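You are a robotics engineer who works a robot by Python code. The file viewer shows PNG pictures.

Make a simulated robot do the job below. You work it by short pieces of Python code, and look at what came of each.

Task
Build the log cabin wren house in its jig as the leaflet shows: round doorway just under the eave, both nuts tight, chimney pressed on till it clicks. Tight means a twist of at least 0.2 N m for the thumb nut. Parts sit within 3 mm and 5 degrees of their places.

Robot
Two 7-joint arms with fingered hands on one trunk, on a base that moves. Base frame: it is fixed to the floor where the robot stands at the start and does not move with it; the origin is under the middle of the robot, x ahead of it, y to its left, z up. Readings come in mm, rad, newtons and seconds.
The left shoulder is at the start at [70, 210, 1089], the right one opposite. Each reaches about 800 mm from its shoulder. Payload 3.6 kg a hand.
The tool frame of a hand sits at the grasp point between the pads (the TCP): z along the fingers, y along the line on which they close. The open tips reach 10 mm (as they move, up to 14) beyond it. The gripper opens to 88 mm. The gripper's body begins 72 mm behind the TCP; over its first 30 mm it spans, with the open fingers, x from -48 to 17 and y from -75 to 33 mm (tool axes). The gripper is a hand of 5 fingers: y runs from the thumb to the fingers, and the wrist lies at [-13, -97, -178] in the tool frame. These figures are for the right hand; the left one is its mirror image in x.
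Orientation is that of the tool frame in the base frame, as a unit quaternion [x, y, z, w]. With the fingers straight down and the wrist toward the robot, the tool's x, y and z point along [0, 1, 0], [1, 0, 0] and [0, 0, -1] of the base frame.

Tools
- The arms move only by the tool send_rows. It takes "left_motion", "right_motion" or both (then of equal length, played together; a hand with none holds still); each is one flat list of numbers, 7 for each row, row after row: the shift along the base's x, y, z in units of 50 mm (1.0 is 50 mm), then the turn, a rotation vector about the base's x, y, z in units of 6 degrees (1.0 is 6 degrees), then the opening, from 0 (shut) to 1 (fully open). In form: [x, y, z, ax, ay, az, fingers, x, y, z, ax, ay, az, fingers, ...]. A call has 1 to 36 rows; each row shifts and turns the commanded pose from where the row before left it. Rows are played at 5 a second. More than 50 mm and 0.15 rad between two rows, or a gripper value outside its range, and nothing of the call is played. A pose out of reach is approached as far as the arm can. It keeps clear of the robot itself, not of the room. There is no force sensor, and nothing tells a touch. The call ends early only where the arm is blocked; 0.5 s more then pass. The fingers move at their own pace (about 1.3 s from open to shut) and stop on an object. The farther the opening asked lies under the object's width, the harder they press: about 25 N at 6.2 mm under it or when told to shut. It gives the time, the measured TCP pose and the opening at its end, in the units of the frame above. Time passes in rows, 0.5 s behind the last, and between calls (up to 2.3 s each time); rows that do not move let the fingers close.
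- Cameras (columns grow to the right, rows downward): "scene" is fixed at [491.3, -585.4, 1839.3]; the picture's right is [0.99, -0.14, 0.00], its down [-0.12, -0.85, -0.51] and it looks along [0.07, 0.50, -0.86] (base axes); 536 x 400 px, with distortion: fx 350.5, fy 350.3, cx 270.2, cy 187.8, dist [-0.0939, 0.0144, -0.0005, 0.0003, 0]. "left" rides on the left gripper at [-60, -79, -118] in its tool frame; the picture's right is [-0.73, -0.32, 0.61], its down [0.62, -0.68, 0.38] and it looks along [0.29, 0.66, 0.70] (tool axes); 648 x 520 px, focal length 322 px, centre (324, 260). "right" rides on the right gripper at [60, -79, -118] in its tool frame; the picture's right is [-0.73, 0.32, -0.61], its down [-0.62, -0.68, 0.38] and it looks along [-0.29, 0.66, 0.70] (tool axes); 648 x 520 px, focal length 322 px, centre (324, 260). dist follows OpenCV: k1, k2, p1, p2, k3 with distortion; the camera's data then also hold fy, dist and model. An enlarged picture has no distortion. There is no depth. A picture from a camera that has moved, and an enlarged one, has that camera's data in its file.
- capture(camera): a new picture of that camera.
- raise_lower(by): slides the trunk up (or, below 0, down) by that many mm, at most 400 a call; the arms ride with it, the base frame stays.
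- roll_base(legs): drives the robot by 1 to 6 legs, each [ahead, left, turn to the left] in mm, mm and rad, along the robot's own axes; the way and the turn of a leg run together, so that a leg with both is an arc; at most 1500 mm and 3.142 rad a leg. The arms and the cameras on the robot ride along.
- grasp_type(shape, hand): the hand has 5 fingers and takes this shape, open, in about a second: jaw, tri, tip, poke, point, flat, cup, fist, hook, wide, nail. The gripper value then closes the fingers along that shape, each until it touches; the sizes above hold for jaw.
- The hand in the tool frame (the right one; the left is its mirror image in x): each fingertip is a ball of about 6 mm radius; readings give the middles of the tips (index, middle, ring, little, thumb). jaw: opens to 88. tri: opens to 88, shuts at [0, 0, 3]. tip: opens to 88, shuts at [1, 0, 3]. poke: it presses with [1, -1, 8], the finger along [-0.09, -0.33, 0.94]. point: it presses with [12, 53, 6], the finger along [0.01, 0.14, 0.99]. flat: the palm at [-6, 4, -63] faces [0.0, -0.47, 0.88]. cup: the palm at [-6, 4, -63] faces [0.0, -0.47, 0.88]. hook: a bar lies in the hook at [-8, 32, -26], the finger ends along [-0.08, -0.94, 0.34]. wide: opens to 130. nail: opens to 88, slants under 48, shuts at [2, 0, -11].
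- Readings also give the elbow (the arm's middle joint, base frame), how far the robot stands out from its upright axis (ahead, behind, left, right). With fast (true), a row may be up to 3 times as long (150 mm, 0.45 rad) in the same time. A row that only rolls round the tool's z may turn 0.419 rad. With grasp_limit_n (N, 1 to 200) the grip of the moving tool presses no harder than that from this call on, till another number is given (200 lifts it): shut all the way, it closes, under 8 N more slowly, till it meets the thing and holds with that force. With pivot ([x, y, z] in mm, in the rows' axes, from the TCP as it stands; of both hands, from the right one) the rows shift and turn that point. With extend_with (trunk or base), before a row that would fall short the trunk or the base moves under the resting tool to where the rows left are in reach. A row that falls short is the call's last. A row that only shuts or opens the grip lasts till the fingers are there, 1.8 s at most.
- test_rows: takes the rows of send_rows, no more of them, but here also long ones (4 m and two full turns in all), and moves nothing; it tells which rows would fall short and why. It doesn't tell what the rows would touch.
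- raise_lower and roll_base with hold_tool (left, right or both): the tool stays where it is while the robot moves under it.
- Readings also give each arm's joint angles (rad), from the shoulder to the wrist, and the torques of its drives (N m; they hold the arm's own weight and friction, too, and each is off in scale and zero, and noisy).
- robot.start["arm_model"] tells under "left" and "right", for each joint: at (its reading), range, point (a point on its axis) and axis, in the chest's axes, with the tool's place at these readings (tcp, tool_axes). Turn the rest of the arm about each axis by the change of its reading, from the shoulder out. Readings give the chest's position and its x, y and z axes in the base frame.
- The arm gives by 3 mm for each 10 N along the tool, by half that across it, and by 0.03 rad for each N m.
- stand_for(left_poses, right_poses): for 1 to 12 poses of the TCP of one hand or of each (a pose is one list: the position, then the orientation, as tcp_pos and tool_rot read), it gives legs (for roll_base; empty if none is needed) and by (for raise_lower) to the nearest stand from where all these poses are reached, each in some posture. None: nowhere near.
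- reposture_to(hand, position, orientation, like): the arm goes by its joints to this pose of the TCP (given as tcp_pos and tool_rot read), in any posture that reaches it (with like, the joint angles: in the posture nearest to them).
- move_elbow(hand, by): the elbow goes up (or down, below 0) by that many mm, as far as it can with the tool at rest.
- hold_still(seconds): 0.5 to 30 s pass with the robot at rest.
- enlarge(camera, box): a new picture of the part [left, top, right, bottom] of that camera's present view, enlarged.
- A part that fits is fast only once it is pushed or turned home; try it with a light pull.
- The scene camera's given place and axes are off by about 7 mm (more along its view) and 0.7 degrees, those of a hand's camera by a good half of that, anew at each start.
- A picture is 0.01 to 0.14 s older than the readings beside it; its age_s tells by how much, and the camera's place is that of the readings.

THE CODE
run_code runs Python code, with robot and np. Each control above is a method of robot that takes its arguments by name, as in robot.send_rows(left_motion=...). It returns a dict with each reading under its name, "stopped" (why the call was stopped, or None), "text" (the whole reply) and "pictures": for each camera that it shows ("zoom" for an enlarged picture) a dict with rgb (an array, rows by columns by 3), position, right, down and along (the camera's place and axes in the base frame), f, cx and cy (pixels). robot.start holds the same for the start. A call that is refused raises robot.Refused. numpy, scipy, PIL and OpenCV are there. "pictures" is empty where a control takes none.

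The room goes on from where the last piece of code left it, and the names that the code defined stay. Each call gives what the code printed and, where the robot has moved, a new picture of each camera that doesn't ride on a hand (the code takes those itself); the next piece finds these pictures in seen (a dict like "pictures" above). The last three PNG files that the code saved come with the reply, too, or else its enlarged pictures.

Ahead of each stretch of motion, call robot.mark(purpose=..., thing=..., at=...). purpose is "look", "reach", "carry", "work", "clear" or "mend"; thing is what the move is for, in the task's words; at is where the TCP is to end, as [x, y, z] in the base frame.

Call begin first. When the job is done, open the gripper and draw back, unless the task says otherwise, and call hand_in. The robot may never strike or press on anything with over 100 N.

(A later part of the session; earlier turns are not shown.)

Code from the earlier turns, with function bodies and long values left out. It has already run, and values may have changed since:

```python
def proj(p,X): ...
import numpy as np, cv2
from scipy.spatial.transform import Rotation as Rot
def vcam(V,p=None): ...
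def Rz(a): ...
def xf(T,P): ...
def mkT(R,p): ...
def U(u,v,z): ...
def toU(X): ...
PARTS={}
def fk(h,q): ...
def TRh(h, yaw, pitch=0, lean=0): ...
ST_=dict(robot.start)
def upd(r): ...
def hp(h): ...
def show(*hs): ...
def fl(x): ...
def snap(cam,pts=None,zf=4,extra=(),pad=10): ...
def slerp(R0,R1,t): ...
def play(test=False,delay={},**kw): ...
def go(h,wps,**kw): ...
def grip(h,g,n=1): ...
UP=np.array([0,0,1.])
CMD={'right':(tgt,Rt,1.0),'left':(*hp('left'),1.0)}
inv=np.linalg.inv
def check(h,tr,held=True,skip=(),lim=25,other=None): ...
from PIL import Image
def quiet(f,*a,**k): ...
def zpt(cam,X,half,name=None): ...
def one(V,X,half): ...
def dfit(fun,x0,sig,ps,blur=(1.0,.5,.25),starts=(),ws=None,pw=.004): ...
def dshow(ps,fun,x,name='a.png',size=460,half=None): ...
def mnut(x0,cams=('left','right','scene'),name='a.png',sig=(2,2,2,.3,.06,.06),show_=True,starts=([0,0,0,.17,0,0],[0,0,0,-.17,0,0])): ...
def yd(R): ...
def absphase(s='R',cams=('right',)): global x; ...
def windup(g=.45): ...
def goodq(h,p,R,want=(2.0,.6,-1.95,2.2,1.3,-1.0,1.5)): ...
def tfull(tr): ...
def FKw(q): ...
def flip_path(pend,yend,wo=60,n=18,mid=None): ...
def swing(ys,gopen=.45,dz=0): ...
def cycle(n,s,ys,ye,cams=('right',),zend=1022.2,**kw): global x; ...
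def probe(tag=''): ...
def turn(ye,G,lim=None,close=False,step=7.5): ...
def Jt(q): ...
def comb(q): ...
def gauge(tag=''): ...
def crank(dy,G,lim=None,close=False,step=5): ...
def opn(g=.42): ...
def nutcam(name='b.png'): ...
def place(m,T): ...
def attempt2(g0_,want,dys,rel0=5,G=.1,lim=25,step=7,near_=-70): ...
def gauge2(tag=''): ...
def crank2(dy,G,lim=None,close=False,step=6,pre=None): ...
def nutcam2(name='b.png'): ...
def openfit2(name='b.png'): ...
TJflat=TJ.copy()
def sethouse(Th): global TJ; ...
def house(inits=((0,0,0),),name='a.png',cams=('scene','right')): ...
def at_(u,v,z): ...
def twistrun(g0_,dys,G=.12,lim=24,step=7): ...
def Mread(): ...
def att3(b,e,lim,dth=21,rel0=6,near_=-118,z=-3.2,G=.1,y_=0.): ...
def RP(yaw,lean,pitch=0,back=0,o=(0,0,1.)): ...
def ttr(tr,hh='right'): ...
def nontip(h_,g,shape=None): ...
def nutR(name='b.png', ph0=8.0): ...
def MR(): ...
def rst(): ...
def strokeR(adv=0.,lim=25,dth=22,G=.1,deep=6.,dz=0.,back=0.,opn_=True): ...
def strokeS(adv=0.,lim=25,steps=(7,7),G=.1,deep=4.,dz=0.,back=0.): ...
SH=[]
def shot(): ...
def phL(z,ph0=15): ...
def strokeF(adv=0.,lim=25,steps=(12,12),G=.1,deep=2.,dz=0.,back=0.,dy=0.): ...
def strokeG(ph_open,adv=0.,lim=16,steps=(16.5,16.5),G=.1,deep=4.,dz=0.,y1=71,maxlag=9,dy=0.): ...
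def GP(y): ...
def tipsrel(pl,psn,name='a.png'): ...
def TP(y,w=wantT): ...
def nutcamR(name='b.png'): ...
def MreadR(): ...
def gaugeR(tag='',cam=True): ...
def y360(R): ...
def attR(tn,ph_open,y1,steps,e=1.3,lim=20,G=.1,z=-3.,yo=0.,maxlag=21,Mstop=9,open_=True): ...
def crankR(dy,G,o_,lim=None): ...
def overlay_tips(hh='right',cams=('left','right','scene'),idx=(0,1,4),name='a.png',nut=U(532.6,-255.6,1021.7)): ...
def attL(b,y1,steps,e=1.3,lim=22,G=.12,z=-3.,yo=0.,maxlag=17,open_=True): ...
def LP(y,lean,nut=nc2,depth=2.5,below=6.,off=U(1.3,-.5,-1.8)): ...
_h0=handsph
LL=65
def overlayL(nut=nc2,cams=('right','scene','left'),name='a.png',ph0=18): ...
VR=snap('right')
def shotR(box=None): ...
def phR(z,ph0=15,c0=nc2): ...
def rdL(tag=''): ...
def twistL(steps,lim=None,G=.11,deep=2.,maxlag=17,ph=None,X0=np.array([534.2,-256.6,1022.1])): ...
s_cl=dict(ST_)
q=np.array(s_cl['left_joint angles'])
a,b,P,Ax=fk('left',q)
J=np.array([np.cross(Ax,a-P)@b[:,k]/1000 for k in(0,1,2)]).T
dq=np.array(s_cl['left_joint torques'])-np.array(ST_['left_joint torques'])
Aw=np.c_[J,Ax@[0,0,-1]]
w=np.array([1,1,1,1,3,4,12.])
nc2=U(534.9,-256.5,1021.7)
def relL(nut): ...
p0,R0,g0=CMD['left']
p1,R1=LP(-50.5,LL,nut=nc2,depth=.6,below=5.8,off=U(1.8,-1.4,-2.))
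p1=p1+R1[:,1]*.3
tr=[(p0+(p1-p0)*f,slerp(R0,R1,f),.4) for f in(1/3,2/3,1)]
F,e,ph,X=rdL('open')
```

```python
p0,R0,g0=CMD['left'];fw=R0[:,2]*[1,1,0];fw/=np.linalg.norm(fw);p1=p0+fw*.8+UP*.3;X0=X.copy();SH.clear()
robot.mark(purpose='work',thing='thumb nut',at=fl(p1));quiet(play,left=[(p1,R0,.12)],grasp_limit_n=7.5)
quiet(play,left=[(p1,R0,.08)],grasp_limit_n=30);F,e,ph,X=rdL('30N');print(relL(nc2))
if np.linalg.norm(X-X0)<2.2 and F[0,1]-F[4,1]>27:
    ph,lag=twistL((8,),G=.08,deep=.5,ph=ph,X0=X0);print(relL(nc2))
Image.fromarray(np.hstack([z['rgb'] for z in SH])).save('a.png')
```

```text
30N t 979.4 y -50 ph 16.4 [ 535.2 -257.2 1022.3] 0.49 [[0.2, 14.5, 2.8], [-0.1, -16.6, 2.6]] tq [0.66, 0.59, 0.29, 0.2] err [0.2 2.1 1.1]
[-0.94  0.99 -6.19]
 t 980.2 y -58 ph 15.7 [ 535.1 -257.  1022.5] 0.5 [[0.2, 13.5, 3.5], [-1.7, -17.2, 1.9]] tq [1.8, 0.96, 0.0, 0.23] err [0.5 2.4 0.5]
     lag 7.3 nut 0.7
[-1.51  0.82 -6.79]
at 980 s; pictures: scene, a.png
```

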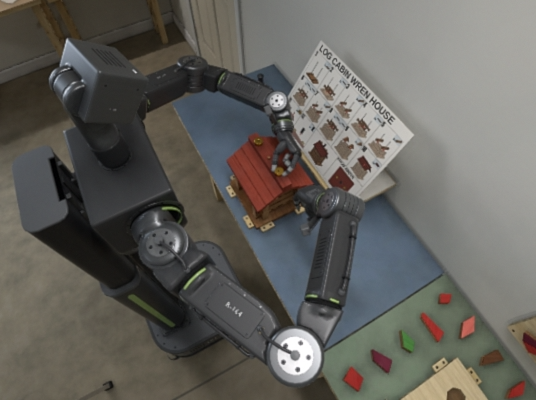

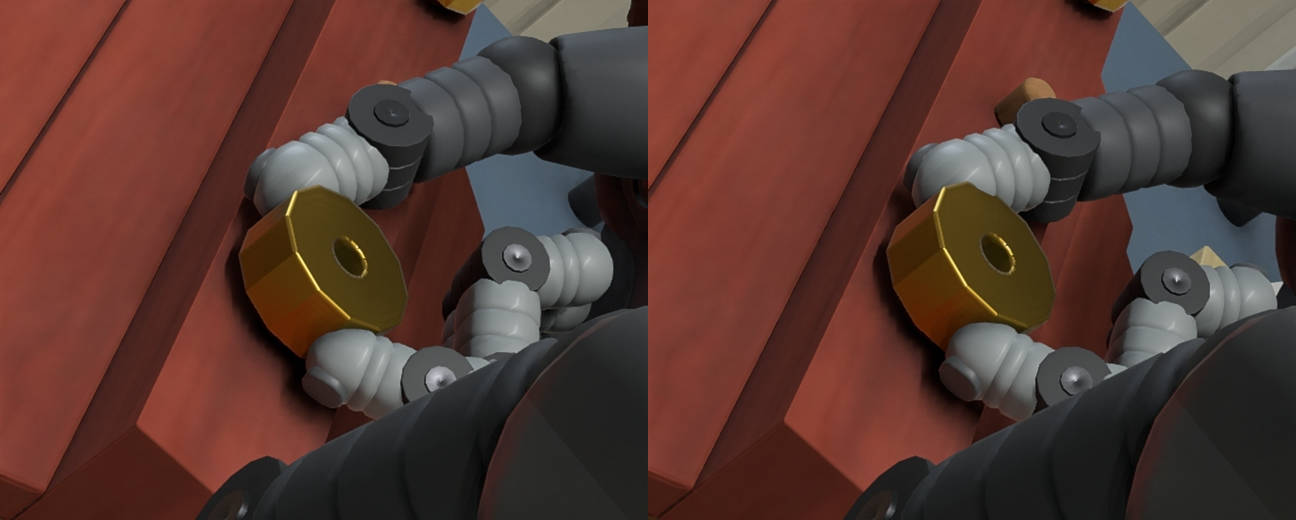

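```python
def quickL(nut,y1=-51,dth=26,lim=30,depth=1.5,below=5.8,off=U(1.3,-1.5,-1.3),nrow=2,G=.08,pre_open=False,lean=None):
    lean=lean or LL;p0,R0,g0=CMD['left'];p1,R1=LP(y1,lean,nut=nut,depth=depth,below=below,off=off);n=max(1,int(np.ceil(abs(y1-yd(R0))/8.3)))
    tr=([(p0,R0,.38)] if pre_open else [])+[(p0+(p1-p0)*i/n,slerp(R0,R1,i/n),.38) for i in range(1,n+1)]+[(p1,R1,G)]
    tw=[(*LP(y1-dth*i/nrow,lean,nut=nut,depth=depth,below=below,off=off),G) for i in range(1,nrow+1)]
    t=ttr(tr+[(*LP(y1-dth*i/4,lean,nut=nut,depth=depth,below=below,off=off),G) for i in range(1,5)],'left')
    if t!='ok':print(t);return
    SH.clear();robot.mark(purpose='work',thing='thumb nut',at=fl(tw[-1][0]));quiet(play,left=tr,grasp_limit_n=lim);F,e,ph0,X=rdL('shut');print('  ',relL(nut))
    if F[0,1]-F[4,1]>27 and abs(relL(nut)[0]-depth)<3.5:r=quiet(play,left=tw+[tw[-1],(tw[-1][0],tw[-1][1],.4)],fast=True);print(r['stopped'])
    else:quiet(play,left=grip('left',.4))
    F,e,ph,X=rdL('open');print('  ',relL(nut),'nut turned %.1f'%((ph0-ph+4)%30-4));Image.fromarray(np.hstack([z['rgb'] for z in SH])).save('a.png');return ph,X
ph,X=quickL(nc2,pre_open=True)
```

```text
shut t 982.9 y -51 ph 15.5 [ 535.2 -257.4 1022.4] 0.48 [[-0.2, 14.2, 3.3], [0.1, -16.0, 1.8]] tq [0.12, 0.64, 0.46, 0.19] err [-1.3  2.1  1.6]
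   [ 0.79 -0.45 -5.29]
None
open t 985.0 y -77 ph 15.4 [ 535.1 -257.1 1022.6] 0.47 [[-1.0, 24.6, 3.1], [0.0, -24.1, 2.1]] tq [1.07, 0.81, 0.1, 0.19] err [-1.4  1.4  1.5]
   [ 1.29  0.03 -5.39] nut turned 0.1
at 985 s; pictures: scene, a.png
```

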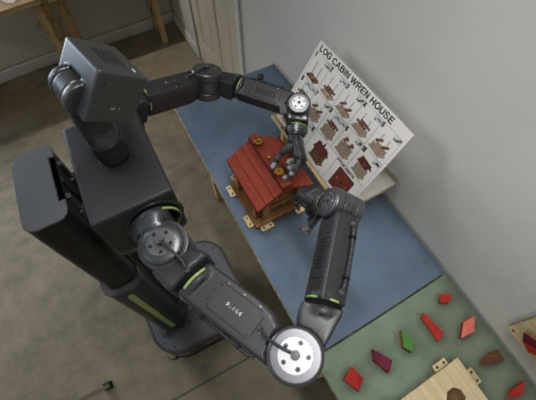

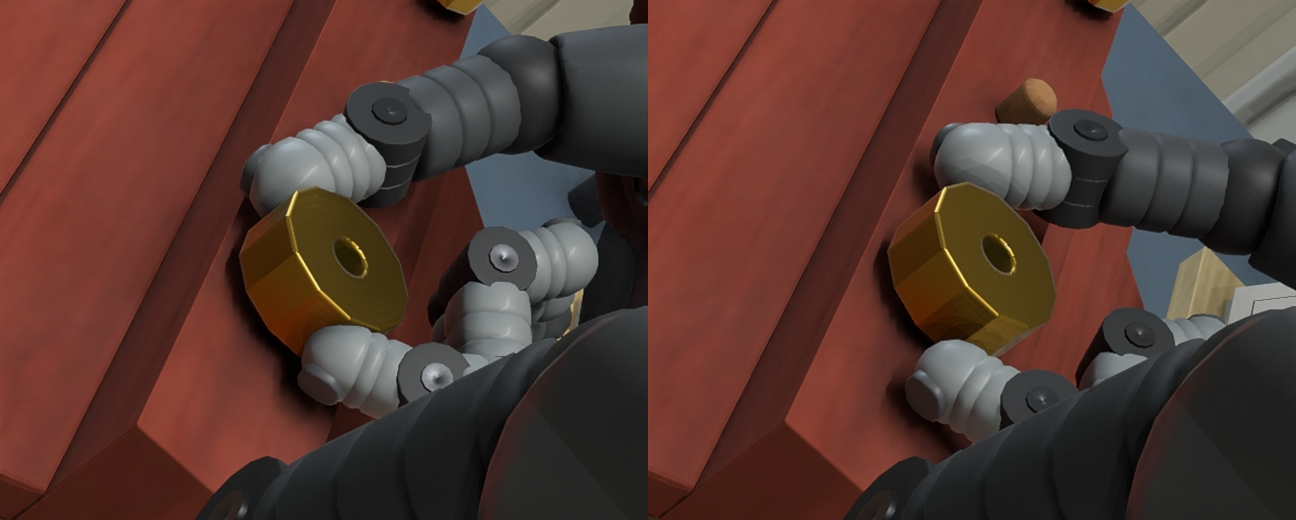

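```python
nc1=U(535.2,-134.3,1021.7);p0,R0,g0=CMD['left']
p1,R1=LP(-48,LL,nut=nc1,depth=1.2,below=5.8,off=U(1.3,-1.5,-1.3))
tr=go('left',[(p0+UP*27,R0,.42,18),(p1+UP*27,R1,.45,42),(p1+UP*3,R1,.45,12)],rnd=7)
full=tr+[(*LP(y,LL,nut=nc1),.4) for y in(-48,-56,-64,-72,-78)]
print(ttr(full,'left'));check('left',tr[2:],lim=30)
c=CMD['left']
for y in(-40,-48,-78):
    p,R=LP(y,LL,nut=nc1,off=np.zeros(3));CMD['left']=(p,R,.25);handsph=nontip;check('left',[(p,R,.25)],skip=('n1','rodL','GL'),lim=40);handsph=_h0
CMD['left']=c
for t in tr:print(toU(t[0]).round(0),round(yd(t[1])))
Image.fromarray(SH[-1]['rgb']).save('a.png')
```

```text
ok
left clear: hand-n2 -1@0[-1,19,3], hand-roof 2@7[0,-19,3], hand-n1 4@6[0,-19,3], hand-rodR 12@0[-1,19,3], hand-rodL 14@7[0,-19,3], hand-leaflet 24@0[13,-97,-178], hand-GL 27@7[35,-6,-40]
left clear: hand-roof 3@0[22,-6,-40], hand-rodL 21@0[-1,28,-16]
left clear: hand-roof 8@0[0,-28,-15], hand-rodL 21@0[-1,28,-16]
left clear: hand-roof 8@0[0,-28,-15], hand-leaflet 18@0[13,-97,-178], hand-rodL 21@0[-1,28,-16]
[ 537. -258. 1022.] -77
[ 537. -258. 1037.] -77
[ 537. -244. 1043.] -74
[ 537. -219. 1043.] -68
[ 538. -188. 1043.] -60
[ 538. -160. 1043.] -54
[ 538. -142. 1043.] -50
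[ 538. -135. 1036.] -48
[ 538. -135. 1025.] -48
[ 538. -135. 1019.] -48
at 985 s; pictures: scene, a.png
```

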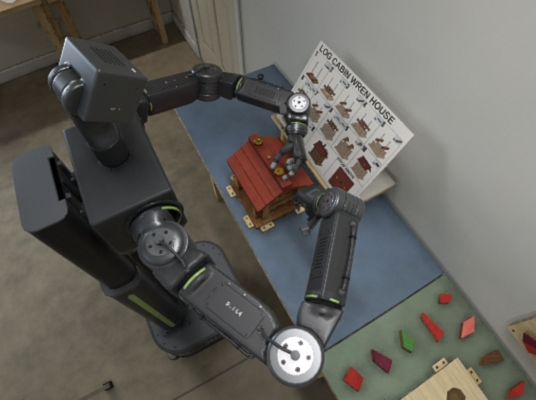

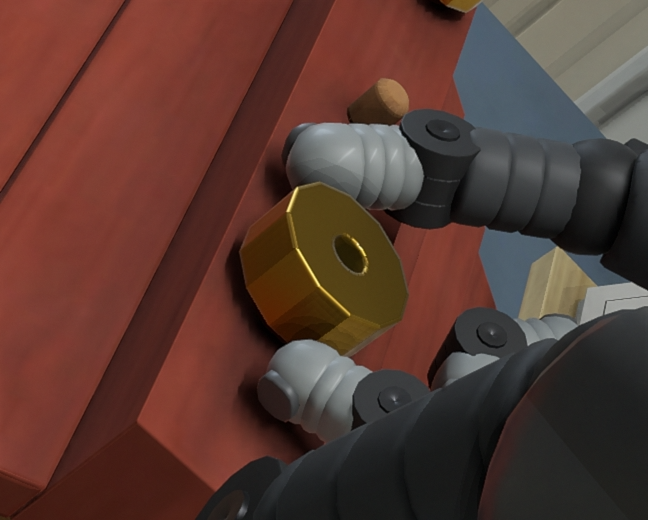

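```python
sethouse(TJflat@mkT(Rz(np.radians(-.4)),[1.8,-.4,0]))
x1,ps_=mnut(np.r_[535.4,-134.3,1021.7,np.radians(15),0,0],cams=('right','scene'),name='b.png',sig=(2,2,1,.6,.01,.01),starts=([0,0,0,.2,0,0],[0,0,0,0,0,0],[0,0,0,-.2,0,0]))
nc1=U(x1[0],x1[1],1021.7);ab=np.degrees(x1[3])%30;y1=ab-9-30*np.round((ab-9+47)/30);y1=float(np.clip(y1,-52,-41));print(ab,y1)
p1,R1=LP(y1,LL,nut=nc1,depth=1.2,below=5.8,off=U(1.3,-1.5,-1.3))
tr=go('left',[(p0+UP*29,R0,.42,18),(p1+UP*29,R1,.45,42),(p1+UP*1.5,R1,.42,12)],rnd=5)
if ttr(tr,'left')=='ok':
    robot.mark(purpose='reach',thing='thumb nut',at=fl(p1));r=play(left=tr)
print(relL(nc1));overlayL(nut=nc1,cams=('right','scene','left'),ph0=ab)
```

```text
roof [  0.35  -1.3  189.21] yaw 90.08 tilt 0.11 roll -0.06 [207, 233] [[-0.8, -0.5, -0.0]]
  nut top [ 534.38 -134.84 1021.73] phase 27.7 tilt [ 0.6 -0.4] bottom-tip [  1.58  -1.25 -10.73] gap to roof -0.43 sc [0.985, 0.985, 0.985, 0.985] in tool [   6.88 -118.73  -25.04]
27.68801974057118 -41.31198025942882
left 11 rows; err [-2.6  2.5  2.4] [-0.29 -0.12 -0.09] gap 36.5
{"left joints allow a turn about the tool's z of": [1.047, -2.094]}
[ 0.95 -1.61 -2.99]
[[16.1, -16.6, -2.7], [-21.9, 17.2, -3.3]]
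right [ 535.2 -134.9 1022.3] 27.8 0.43
scene [ 534.1 -135.  1021.7] 28.2 0.54
left [ 533.1 -135.  1022.1] 28.3 0.52
at 988 s; pictures: scene, b.png, a.png
```

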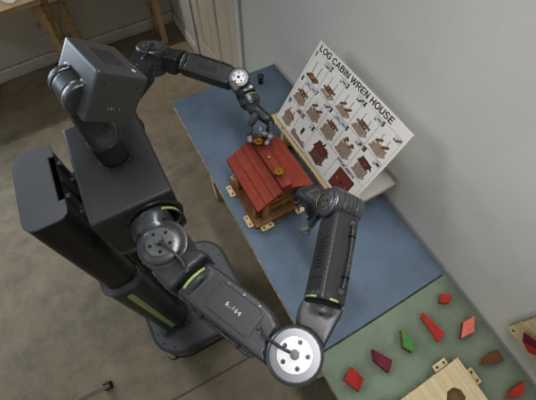

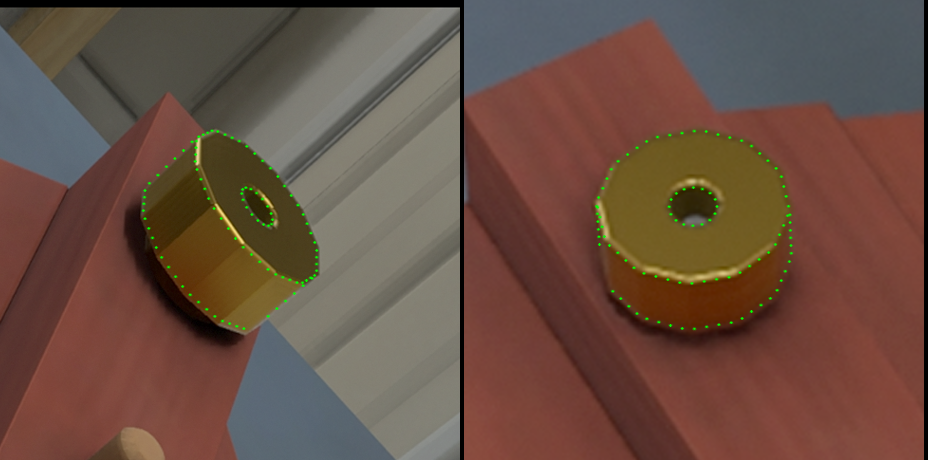

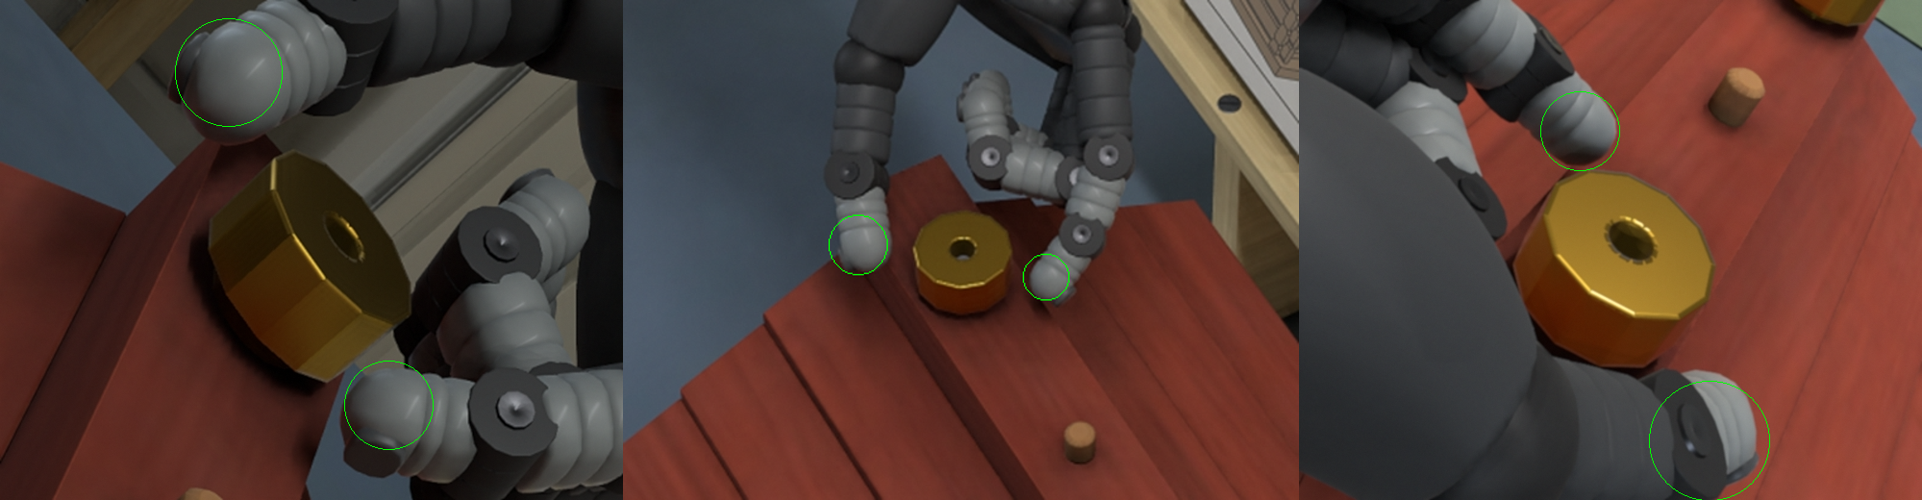

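```python
NUTC=nc1;cc=np.array(proj(vcam(VR),np.array([nc1-UP*4]))).ravel()[:2];print(cc);y0_=max(0,int(cc[1]-44));BOXR=[int(cc[0]-55),y0_,int(cc[0]+55),y0_+88]
def rdL(tag=''):
    F=np.array(ST_['left_fingertips']);e=toU(hp('left')[0]-CMD['left'][0]);ph,X,sc=phR(shotR(),c0=NUTC);print(tag,'t %.1f y %.0f ph %.1f'%(ST_['time_s'],yd(CMD['left'][1]),ph),X,sc,F[[0,4]].tolist(),'tq',ST_['left_joint torques'][3:],'err',e.round(1));return F,e,ph,X
rdL('open')
ph,X=quickL(nc1,y1=y1,off=U(1.6,-2.2,-1.5))
```

```text
[392.7760916  118.47533307]
open t 988.0 y -41 ph 28.1 [ 535.  -135.8 1022.7] 0.44 [[-0.5, 24.6, 3.3], [-0.1, -26.2, 3.3]] tq [1.01, 0.53, 0.25, 0.22] err [-2.6  2.5  2.4]
shut t 989.5 y -41 ph 25.9 [ 535.4 -135.3 1022.3] 0.41 [[-0.2, 15.1, 3.3], [-1.5, -15.1, 2.0]] tq [-1.08, 0.42, 0.8, 0.18] err [-3.8 -1.4  1.7]
   [ 5.3   0.75 -5.39]
open t 991.2 y -41 ph 27.1 [ 535.2 -135.4 1022.6] 0.46 [[0.3, 24.8, 2.9], [0.6, -24.1, 2.2]] tq [0.74, 0.6, 0.18, 0.19] err [-1.8  2.3  1.7]
   [ 1.19 -0.26 -5.39] nut turned -1.2
at 991 s; pictures: scene, a.png
```

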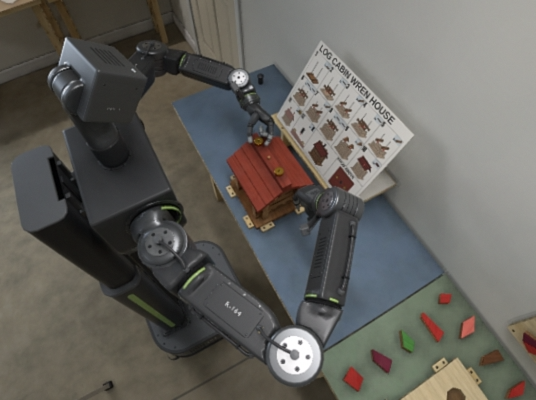

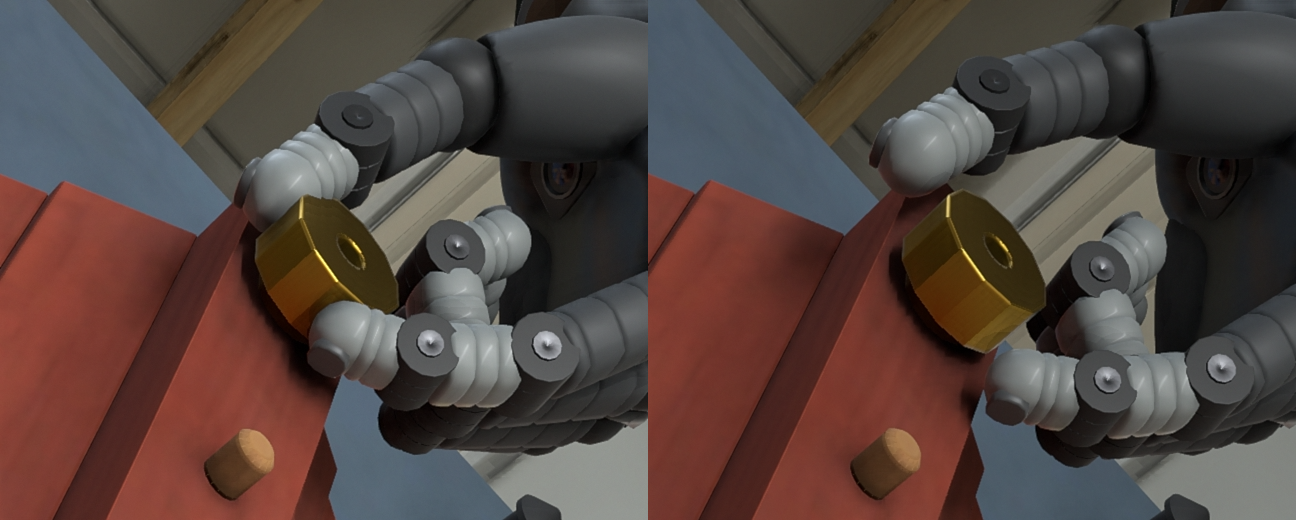

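```python
ph,X=quickL(nc1,y1=-43,depth=-.2,lim=28,off=U(1.8,-2.2,-1.7))
```

```text
shut t 992.8 y -43 ph 27.3 [ 535.3 -135.6 1022.5] 0.45 [[0.6, 14.8, 2.9], [0.1, -15.9, 1.7]] tq [0.0, 0.57, 0.51, 0.21] err [-1.3  2.1  2.3]
   [-0.81  0.43 -4.99]
None
open t 995.0 y -69 ph 19.5 [ 535.1 -136.1 1022.9] 0.43 [[0.7, 23.0, 2.1], [1.1, -25.3, 3.0]] tq [0.68, 0.87, 0.04, 0.19] err [-0.7  0.5  1.5]
   [-0.98  1.93 -5.79] nut turned 7.8
at 995 s; pictures: scene, a.png
```

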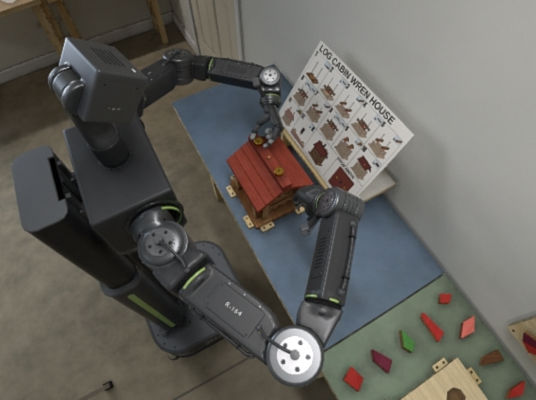

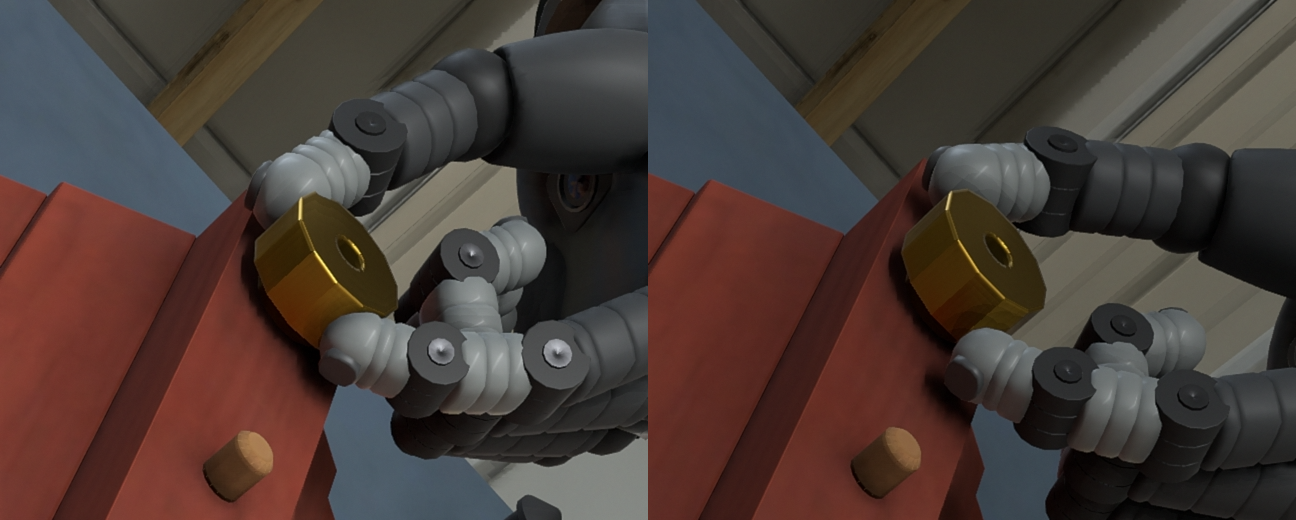

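```python
ph,X=quickL(nc1,y1=-50,depth=-.1,lim=28,off=U(1.6,-1.9,-1.8))
```

```text
shut t 997.9 y -50 ph 20.0 [ 534.4 -136.9 1022.7] 0.47 [[-0.9, 14.8, 2.8], [0.1, -15.9, 2.1]] tq [0.55, 0.89, 0.52, 0.29] err [-1.6  1.5  1.1]
   [-0.18  0.3  -6.29]
None
open t 1000.2 y -76 ph 15.1 [ 534.6 -136.1 1022.4] 0.43 [[-0.1, 23.3, 3.2], [-0.9, -26.1, 1.8]] tq [0.0, 0.84, -0.07, 0.19] err [-1.6 -0.8  1.8]
   [ 0.19  2.64 -5.59] nut turned 4.9
at 1000 s; pictures: scene, a.png
```

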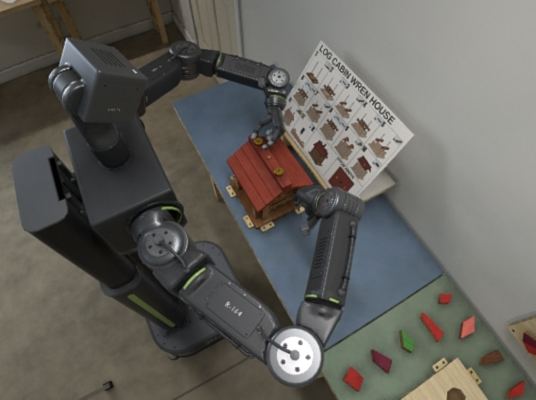

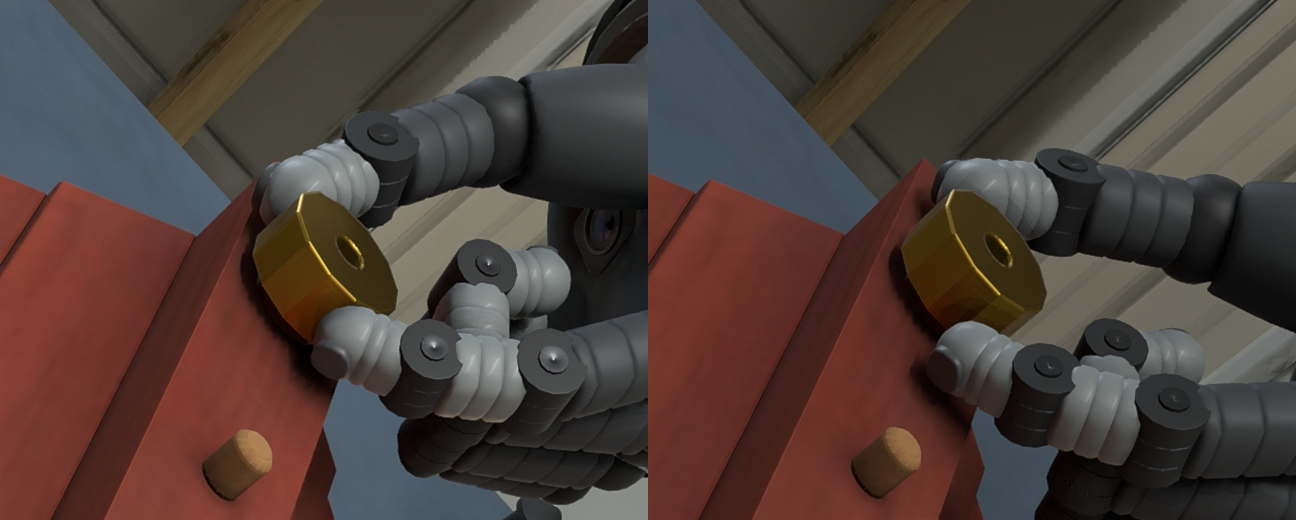

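```python
ph,X=quickL(nc1,y1=-50,dth=27,depth=0,lim=31,off=U(1.6,-1.5,-1.6))
```

```text
shut t 1002.9 y -50 ph 18.4 [ 534.6 -135.2 1022.1] 0.43 [[0.4, 15.1, 3.5], [0.2, -16.1, 2.4]] tq [0.56, 0.86, 0.4, 0.22] err [-2.   1.9  1.4]
   [-0.27 -0.6  -5.78]
None
open t 1005.3 y -77 ph 9.6 [ 534.6 -136.1 1022.4] 0.43 [[0.7, 23.1, 2.5], [0.6, -25.3, 3.0]] tq [-0.24, 0.8, -0.09, 0.19] err [-0.1 -0.4  0.8]
   [-1.43  2.22 -6.39] nut turned 8.8
at 1005 s; pictures: scene, a.png
```

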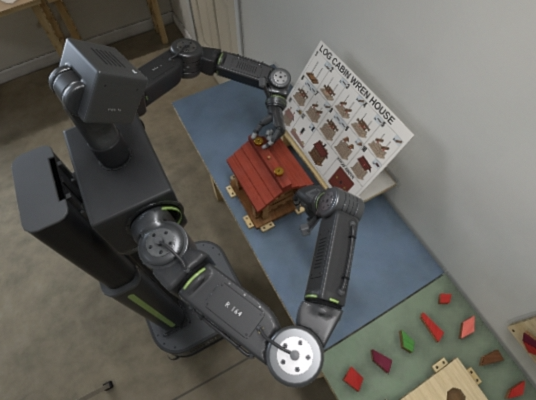

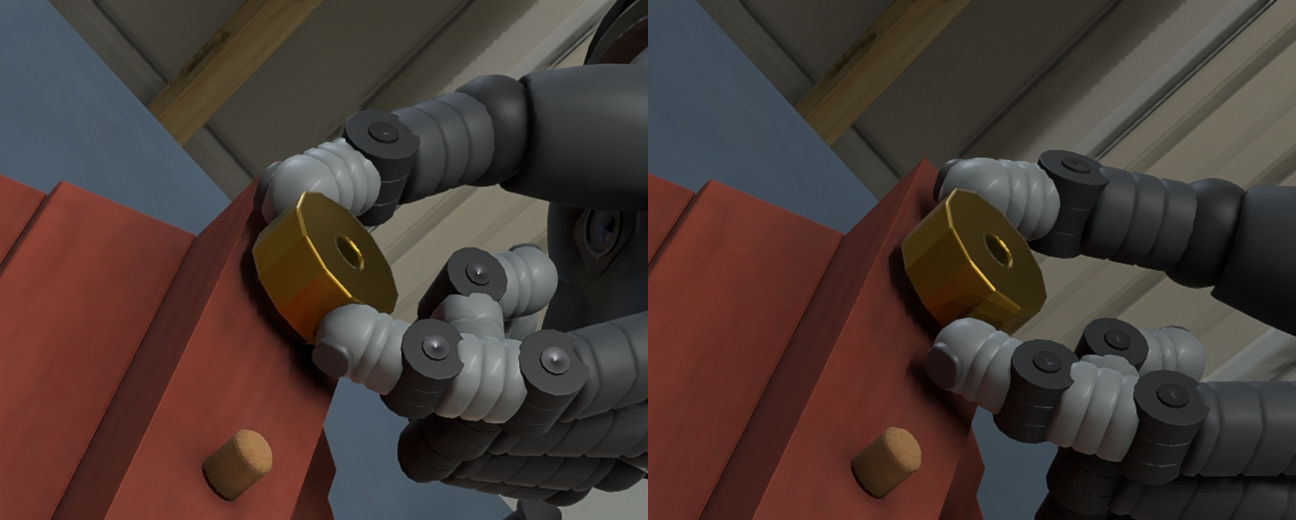

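```python
ph_prev=9.6
for i in range(3):
    y1=float(np.clip(ph_prev-12-30*np.round((ph_prev-12+46)/30),-50,-42))
    out=quickL(nc1,y1=y1,dth=28,depth=.2,lim=30,off=U(1.6,-1.3,-1.4));ph,X=out;gain=(ph_prev-ph+6)%30-6;print('gain',round(gain,1));ph_prev=ph
    if gain<2.5 or np.linalg.norm(X-[534.7,-136,1022.4])>2.5:break
```

```text
shut t 1008.1 y -42 ph 5.1 [ 534.6 -136.6 1022.5] 0.42 [[0.2, 14.8, 3.0], [0.1, -16.9, 2.0]] tq [0.25, 0.79, 0.25, 0.23] err [-1.9  0.9  1.9]
   [ 0.32  0.04 -5.09]
None
open t 1010.3 y -70 ph 9.7 [ 534.5 -135.5 1022.5] 0.45 [[0.1, 22.9, 3.0], [0.2, -23.1, 1.9]] tq [0.68, 0.82, 0.01, 0.2] err [-2.1  2.   1.4]
   [ 0.1  -0.79 -5.59] nut turned 25.4
gain -0.1
at 1010 s; pictures: scene, a.png
```

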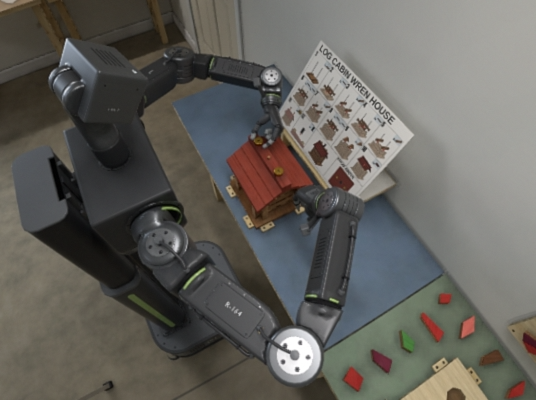

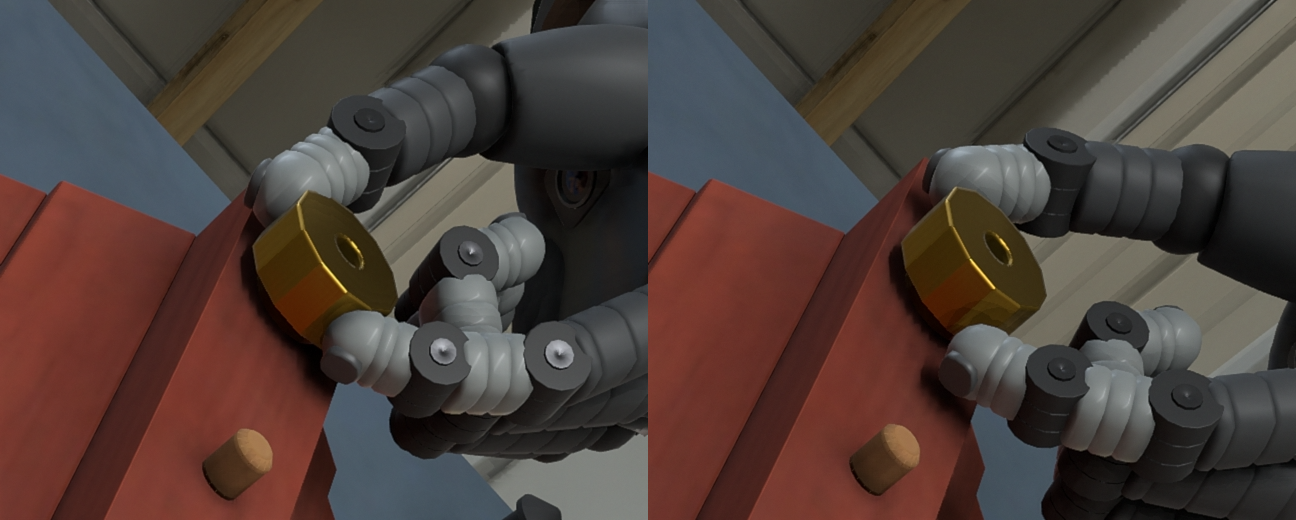

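```python
print(toU(PARTS['chim'][:3,3]))
ims=[np.array(zpt(c,X,hf).resize((600,480))) for c,X,hf in(('scene',U(764.6,296.1,825),22),('scene',U(534,-195,1010),22),('right',U(534,-195,1010),40))]
Image.fromarray(np.hstack(ims)).save('a.png')
Image.fromarray(np.hstack([np.array(zpt('scene',U(700,-60,900),45).resize((600,480))),np.array(zpt('right',U(764.6,296.1,825),30).resize((600,480)))])).save('b.png')
```

```text
## circ (c, r, n=16)
[764.60734862 296.10269938 846.        ]
at 1010 s; pictures: a.png, b.png
```

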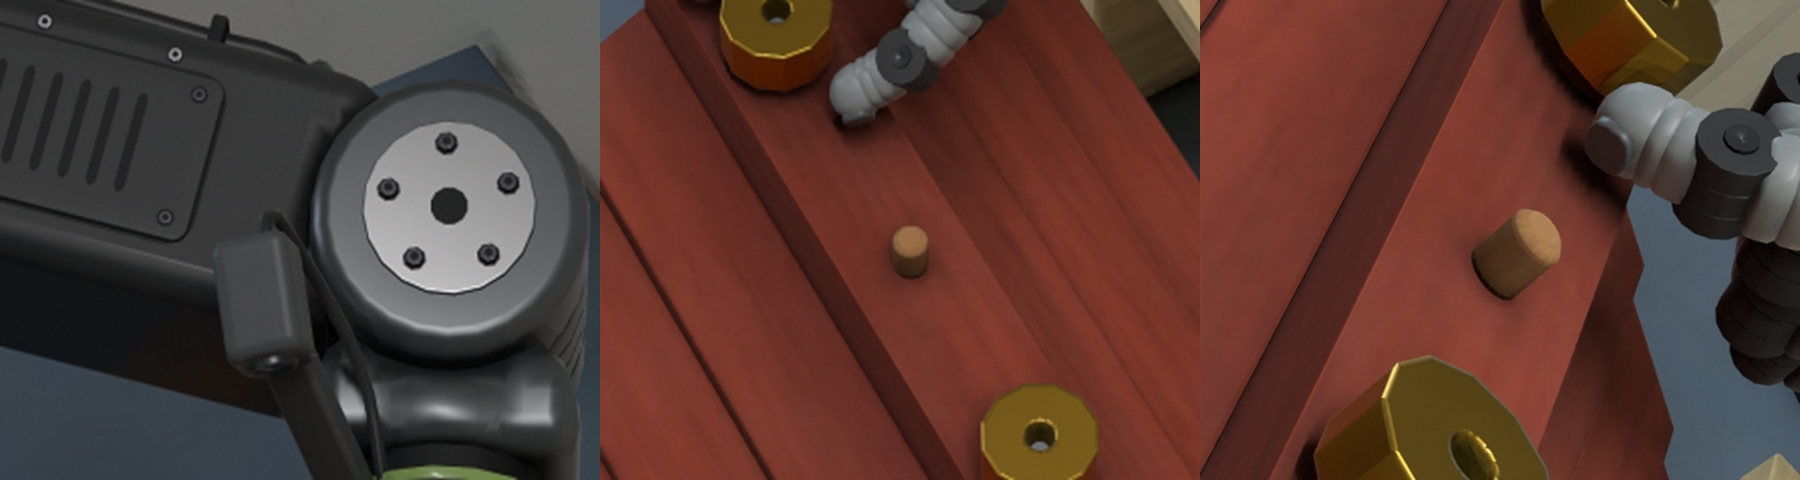

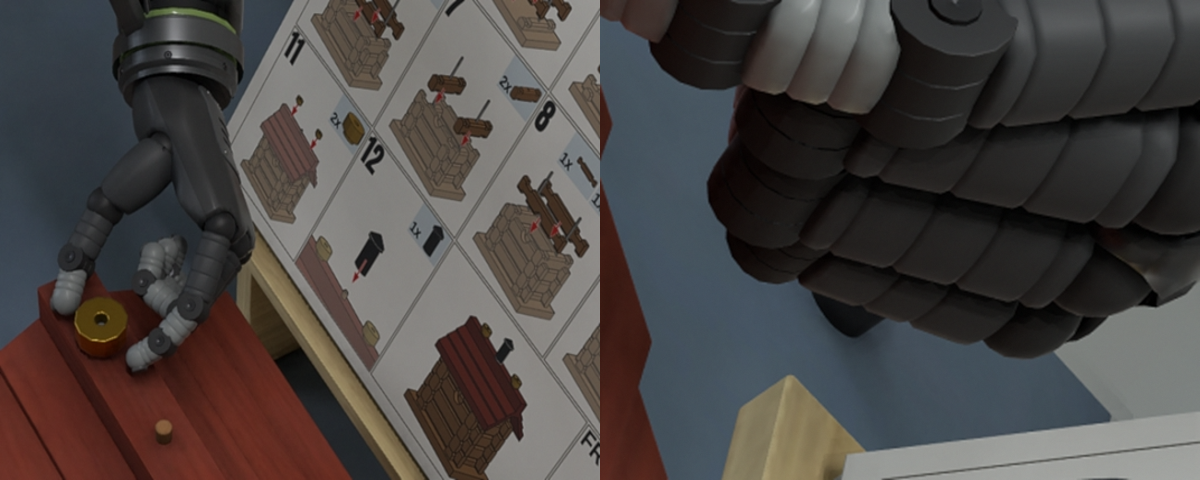

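```python
ch=U(764.6,296.1,800);p0,R0,g0=CMD['left']
for yc in(10,20,30,40):
    Rc=TRh('left',yc);pgc=ch+UP*27
    tr=go('left',[(p0+UP*30,R0,.42,18),(U(560,-20,1060),TRh('left',-40,0,35),.5,45),(U(690,200,990),TRh('left',yc-12,0,8),.6,45),(pgc+UP*55,Rc,.7,45)],rnd=25)
    print(yc,len(tr),ttr(tr,'left')[:120]);print('    ',ttr(tr+[(pgc+UP*28,Rc,.5),(pgc,Rc,.5)],'left')[:200])
check('left',tr[1:],lim=45)
for t in tr[:8]:print(toU(t[0]).round(0))
Image.fromarray(SH[-1]['rgb']).save('a.png')
```

```text
10 19 ok
     ok
20 19 ok
     ok
30 20 ok
     ok
40 21 ok
     ok
left clear: hand-n1 -0@0[0,-19,3], hand-roof 9@0[0,-19,3], hand-rodL 13@0[0,-19,3], hand-chim 32@19[0,-19,3], hand-leaflet 37@0[13,-97,-178], hand-GL 39@0[35,14,-36]
[ 538. -135. 1023.]
[ 539. -132. 1039.]
[ 541. -120. 1048.]
[ 545. -100. 1050.]
[ 549.  -77. 1053.]
[ 554.  -53. 1056.]
[ 558.  -30. 1059.]
[ 569.   -4. 1055.]
at 1010 s; pictures: scene, a.png
```

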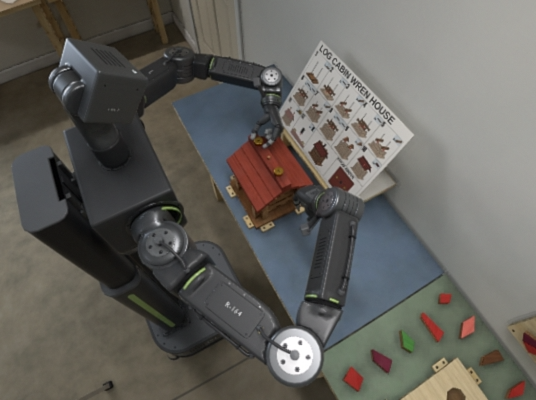

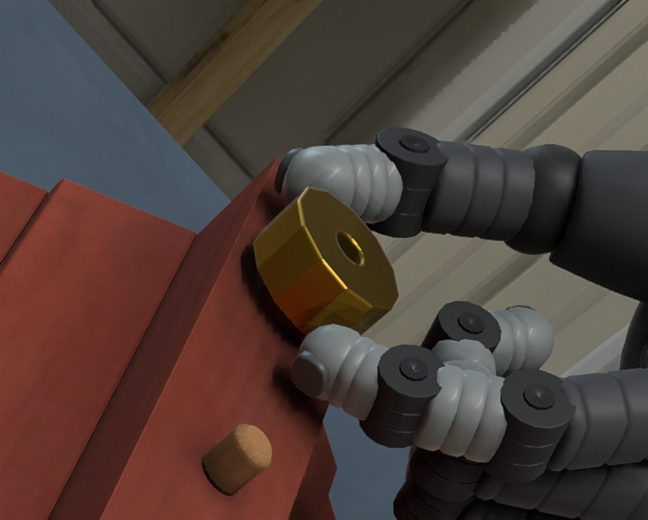

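```python
Rc=TRh('left',15);pgc=ch+UP*27
tr=go('left',[(p0+UP*40,R0,.45,18),(U(560,-20,1066),TRh('left',-40,0,35),.6,45),(U(690,200,990),TRh('left',3,0,8),.8,45),(pgc+UP*55,Rc,1.,45)],rnd=18)
check('left',tr[1:],lim=30)
if ttr(tr,'left')=='ok':
    robot.mark(purpose='reach',thing='chimney',at=fl(pgc));r=play(left=tr);r=upd(robot.grasp_type(shape='tri',hand='left'));show('left')
Image.fromarray(np.hstack([np.array(zpt(c,ch+UP*24,hf).resize((600,480))) for c,hf in(('left',70),('scene',22),('right',25))])).save('a.png')
```

```text
left clear: hand-n1 -1@0[0,-19,3], hand-roof 8@0[0,-19,3], hand-rodL 12@0[0,-19,3]
left 20 rows; err [-1.   0.9  1.7] [-0.24  0.09 -0.26] gap 84.0
{"left joints allow a turn about the tool's z of": [0.524, -1.222]}
left [763.8 298.4 882.1] [14.74  0.15 -0.21] gap 84.0 q [ 1.28  0.94 -1.52  0.9   1.36 -0.7   0.31]
t 1015.8 base [ 119.2 -198.9] 0.37 chest z 1192.0
at 1016 s; pictures: scene, a.png
```

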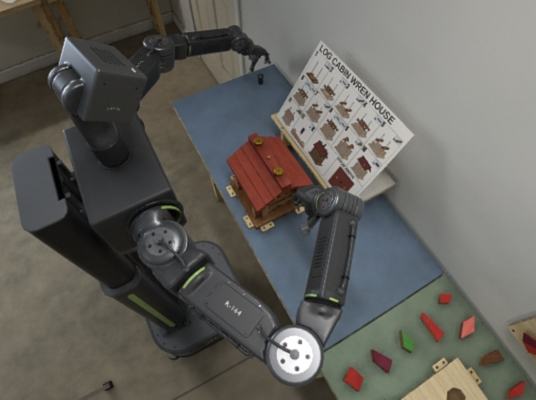

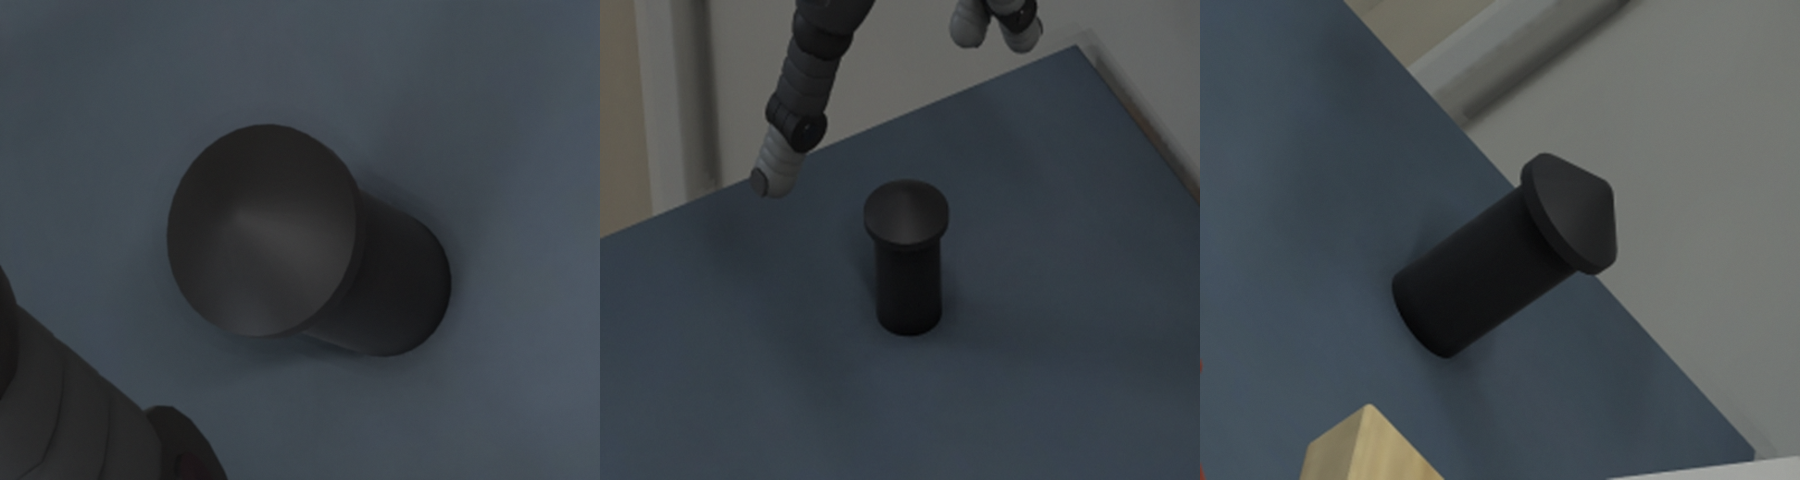

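```python
CD=[10.7,14.,37.,39.5,47.]
def chT(x):return mkT(Rot.from_rotvec(U(x[3],x[4],0)).as_matrix(),U(*x[:3]))
def chF(x,C,dims=None):
    r,rc,z1,z2,zt=(x[5:10] if len(x)>5 else CD);T=chT(x);Cl=xf(inv(T),C);d=Cl*[1,1,0];dist=np.linalg.norm(d);d/=dist;n=np.cross(UP,d);tanel=(Cl[2]-20)/dist;Ed=[]
    ztop=min(z1-.5,z1-np.sqrt(rc**2-r**2)*max(tanel,0)*1.05)
    for s in(1,-1):
        if ztop>3:Ed.append([n*r*s+UP*1.,n*r*s+UP*ztop])
    def arc(rad,z,a0,a1,m):
        P=[(d*np.cos(a)+n*np.sin(a))*rad+UP*z for a in np.radians(np.linspace(a0,a1,m+1))];return [[P[i],P[i+1]] for i in range(m)]
    Ed+=arc(r-.3,.3,-85,85,12)
    a_=np.degrees(np.arcsin(min(r/rc,1)))+8
    Ed+=arc(rc,z1,a_,88,3)+arc(rc,z1,-88,-a_,3)
    slope=(zt-z2)/rc;te=(Cl[2]-z2)/dist
    if te>slope:Ed+=arc(rc,z2,92,268,12)
    else:
        b=np.degrees(np.arccos(np.clip(-te/slope,-1,1)))
        for s in(1,-1):
            if b>95:Ed+=arc(rc,z2,s*92,s*b,3)
            Pb=(d*np.cos(np.radians(b))+s*n*np.sin(np.radians(b)))*rc+UP*z2;Ed.append([Pb,Pb+(UP*zt-Pb)*.8])
    Ed=np.array(Ed);return Ed@T[:3,:3].T+T[:3,3]
def views(cams,X,half):
    out=[]
    for c in cams:V=snap(c);V['n']=np.zeros(6);out.append(one(V,X,half))
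    return out
Pc=views(('left','scene','right'),ch+UP*22,36)
res={}
for nm,P in zip(('left','scene','right'),Pc):
    x,sc=dfit(chF,[764.6,296.1,800,0,0],[4,4,0,0,0],[P],starts=[[3,3,0,0,0],[-3,-3,0,0,0],[3,-3,0,0,0],[-3,3,0,0,0]],blur=(2,1,.4));res[nm]=x;print(nm,x.round(1),sc)
f=lambda y,C:chF(np.r_[y[{0:0,1:1,2:2}[int(np.argmin([np.linalg.norm(C-P['position']) for P in Pc]))]*2:][:2],800,0,0,y[6:]],C)
y,sc=dfit(f,np.r_[res['left'][:2],res['scene'][:2],res['right'][:2],CD],[1]*6+[.5,.5,1,1,1],Pc,blur=(.6,.3));print(y.round(2),sc);CD=list(y[6:]);dshow(Pc,f,y,'a.png',half=.8)
print(toU(hp('left')[0]))
```

```text
left [763.1 295.1 800.    0.    0. ] [np.float64(0.479), np.float64(0.479), np.float64(0.479), np.float64(0.479), np.float64(0.479)]
scene [764.3 295.5 800.    0.    0. ] [np.float64(0.583), np.float64(0.583), np.float64(0.583), np.float64(0.583), np.float64(0.583)]
right [766.4 297.2 800.    0.    0. ] [np.float64(0.603), np.float64(0.603), np.float64(0.603), np.float64(0.603), np.float64(0.603)]
[763.22 295.18 764.25 295.48 766.28 296.89  10.91  13.92  36.51  39.73
  48.38] [np.float64(1.727)]
[763.76971503 298.40965533 882.1       ]
at 1016 s; pictures: a.png
```

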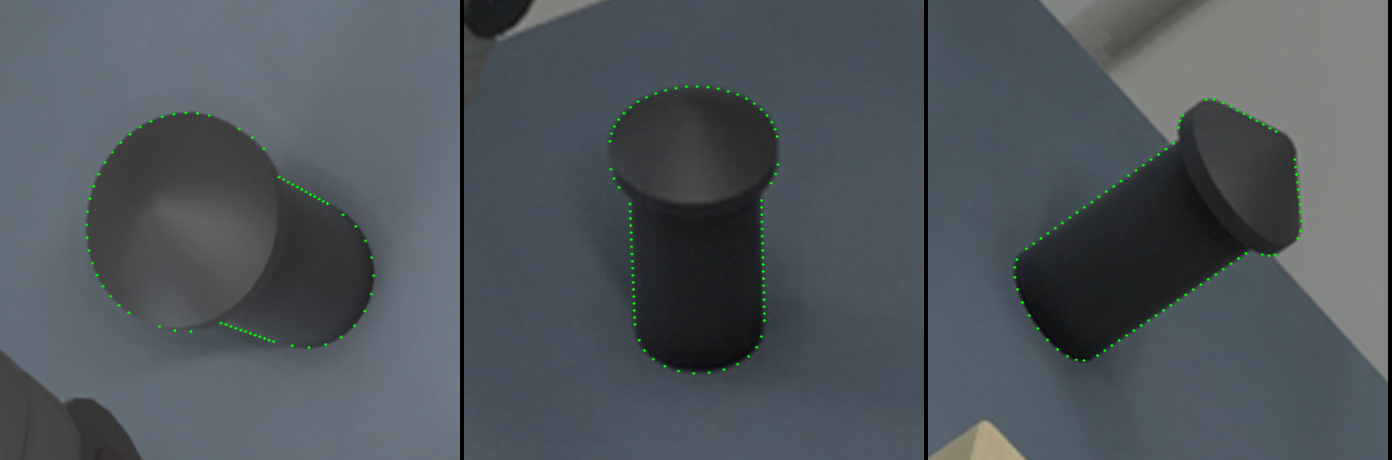

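```python
c=CMD['left'];CMD['left']=(c[0],c[1],1.);pgc=U(763.3,295.2,825)-U(-1.,.9,1.8)
tr=go('left',[(pgc+UP*26,Rc,.58,22),(pgc,Rc,.5,14)],rnd=3)
robot.mark(purpose='reach',thing='chimney',at=fl(pgc));r=play(left=tr)
P=views(('left',),ch+UP*22,36);x,sc=dfit(chF,[763.2,295.2,800,0,0],[3,3,0,0,0],P,starts=[[2,2,0,0,0],[-2,-2,0,0,0]],blur=(1.5,.8,.3));p,R=hp('left');tn=R.T@(U(*x[:3])-p);print(x.round(1),sc,'in tool',tn.round(1));dshow(P,chF,x,'a.png',half=1.)
```

```text
left 5 rows; err [-1.2  1.7  1.5] [-0.15  0.17 -0.41] gap 43.1
{"left joints allow a turn about the tool's z of": [0.0, -1.047]}
[765.1 296.4 800.    0.    0. ] [np.float64(0.41), np.float64(0.41), np.float64(0.41)] in tool [-0.1  2.1 24.7]
at 1018 s; pictures: scene, a.png
```

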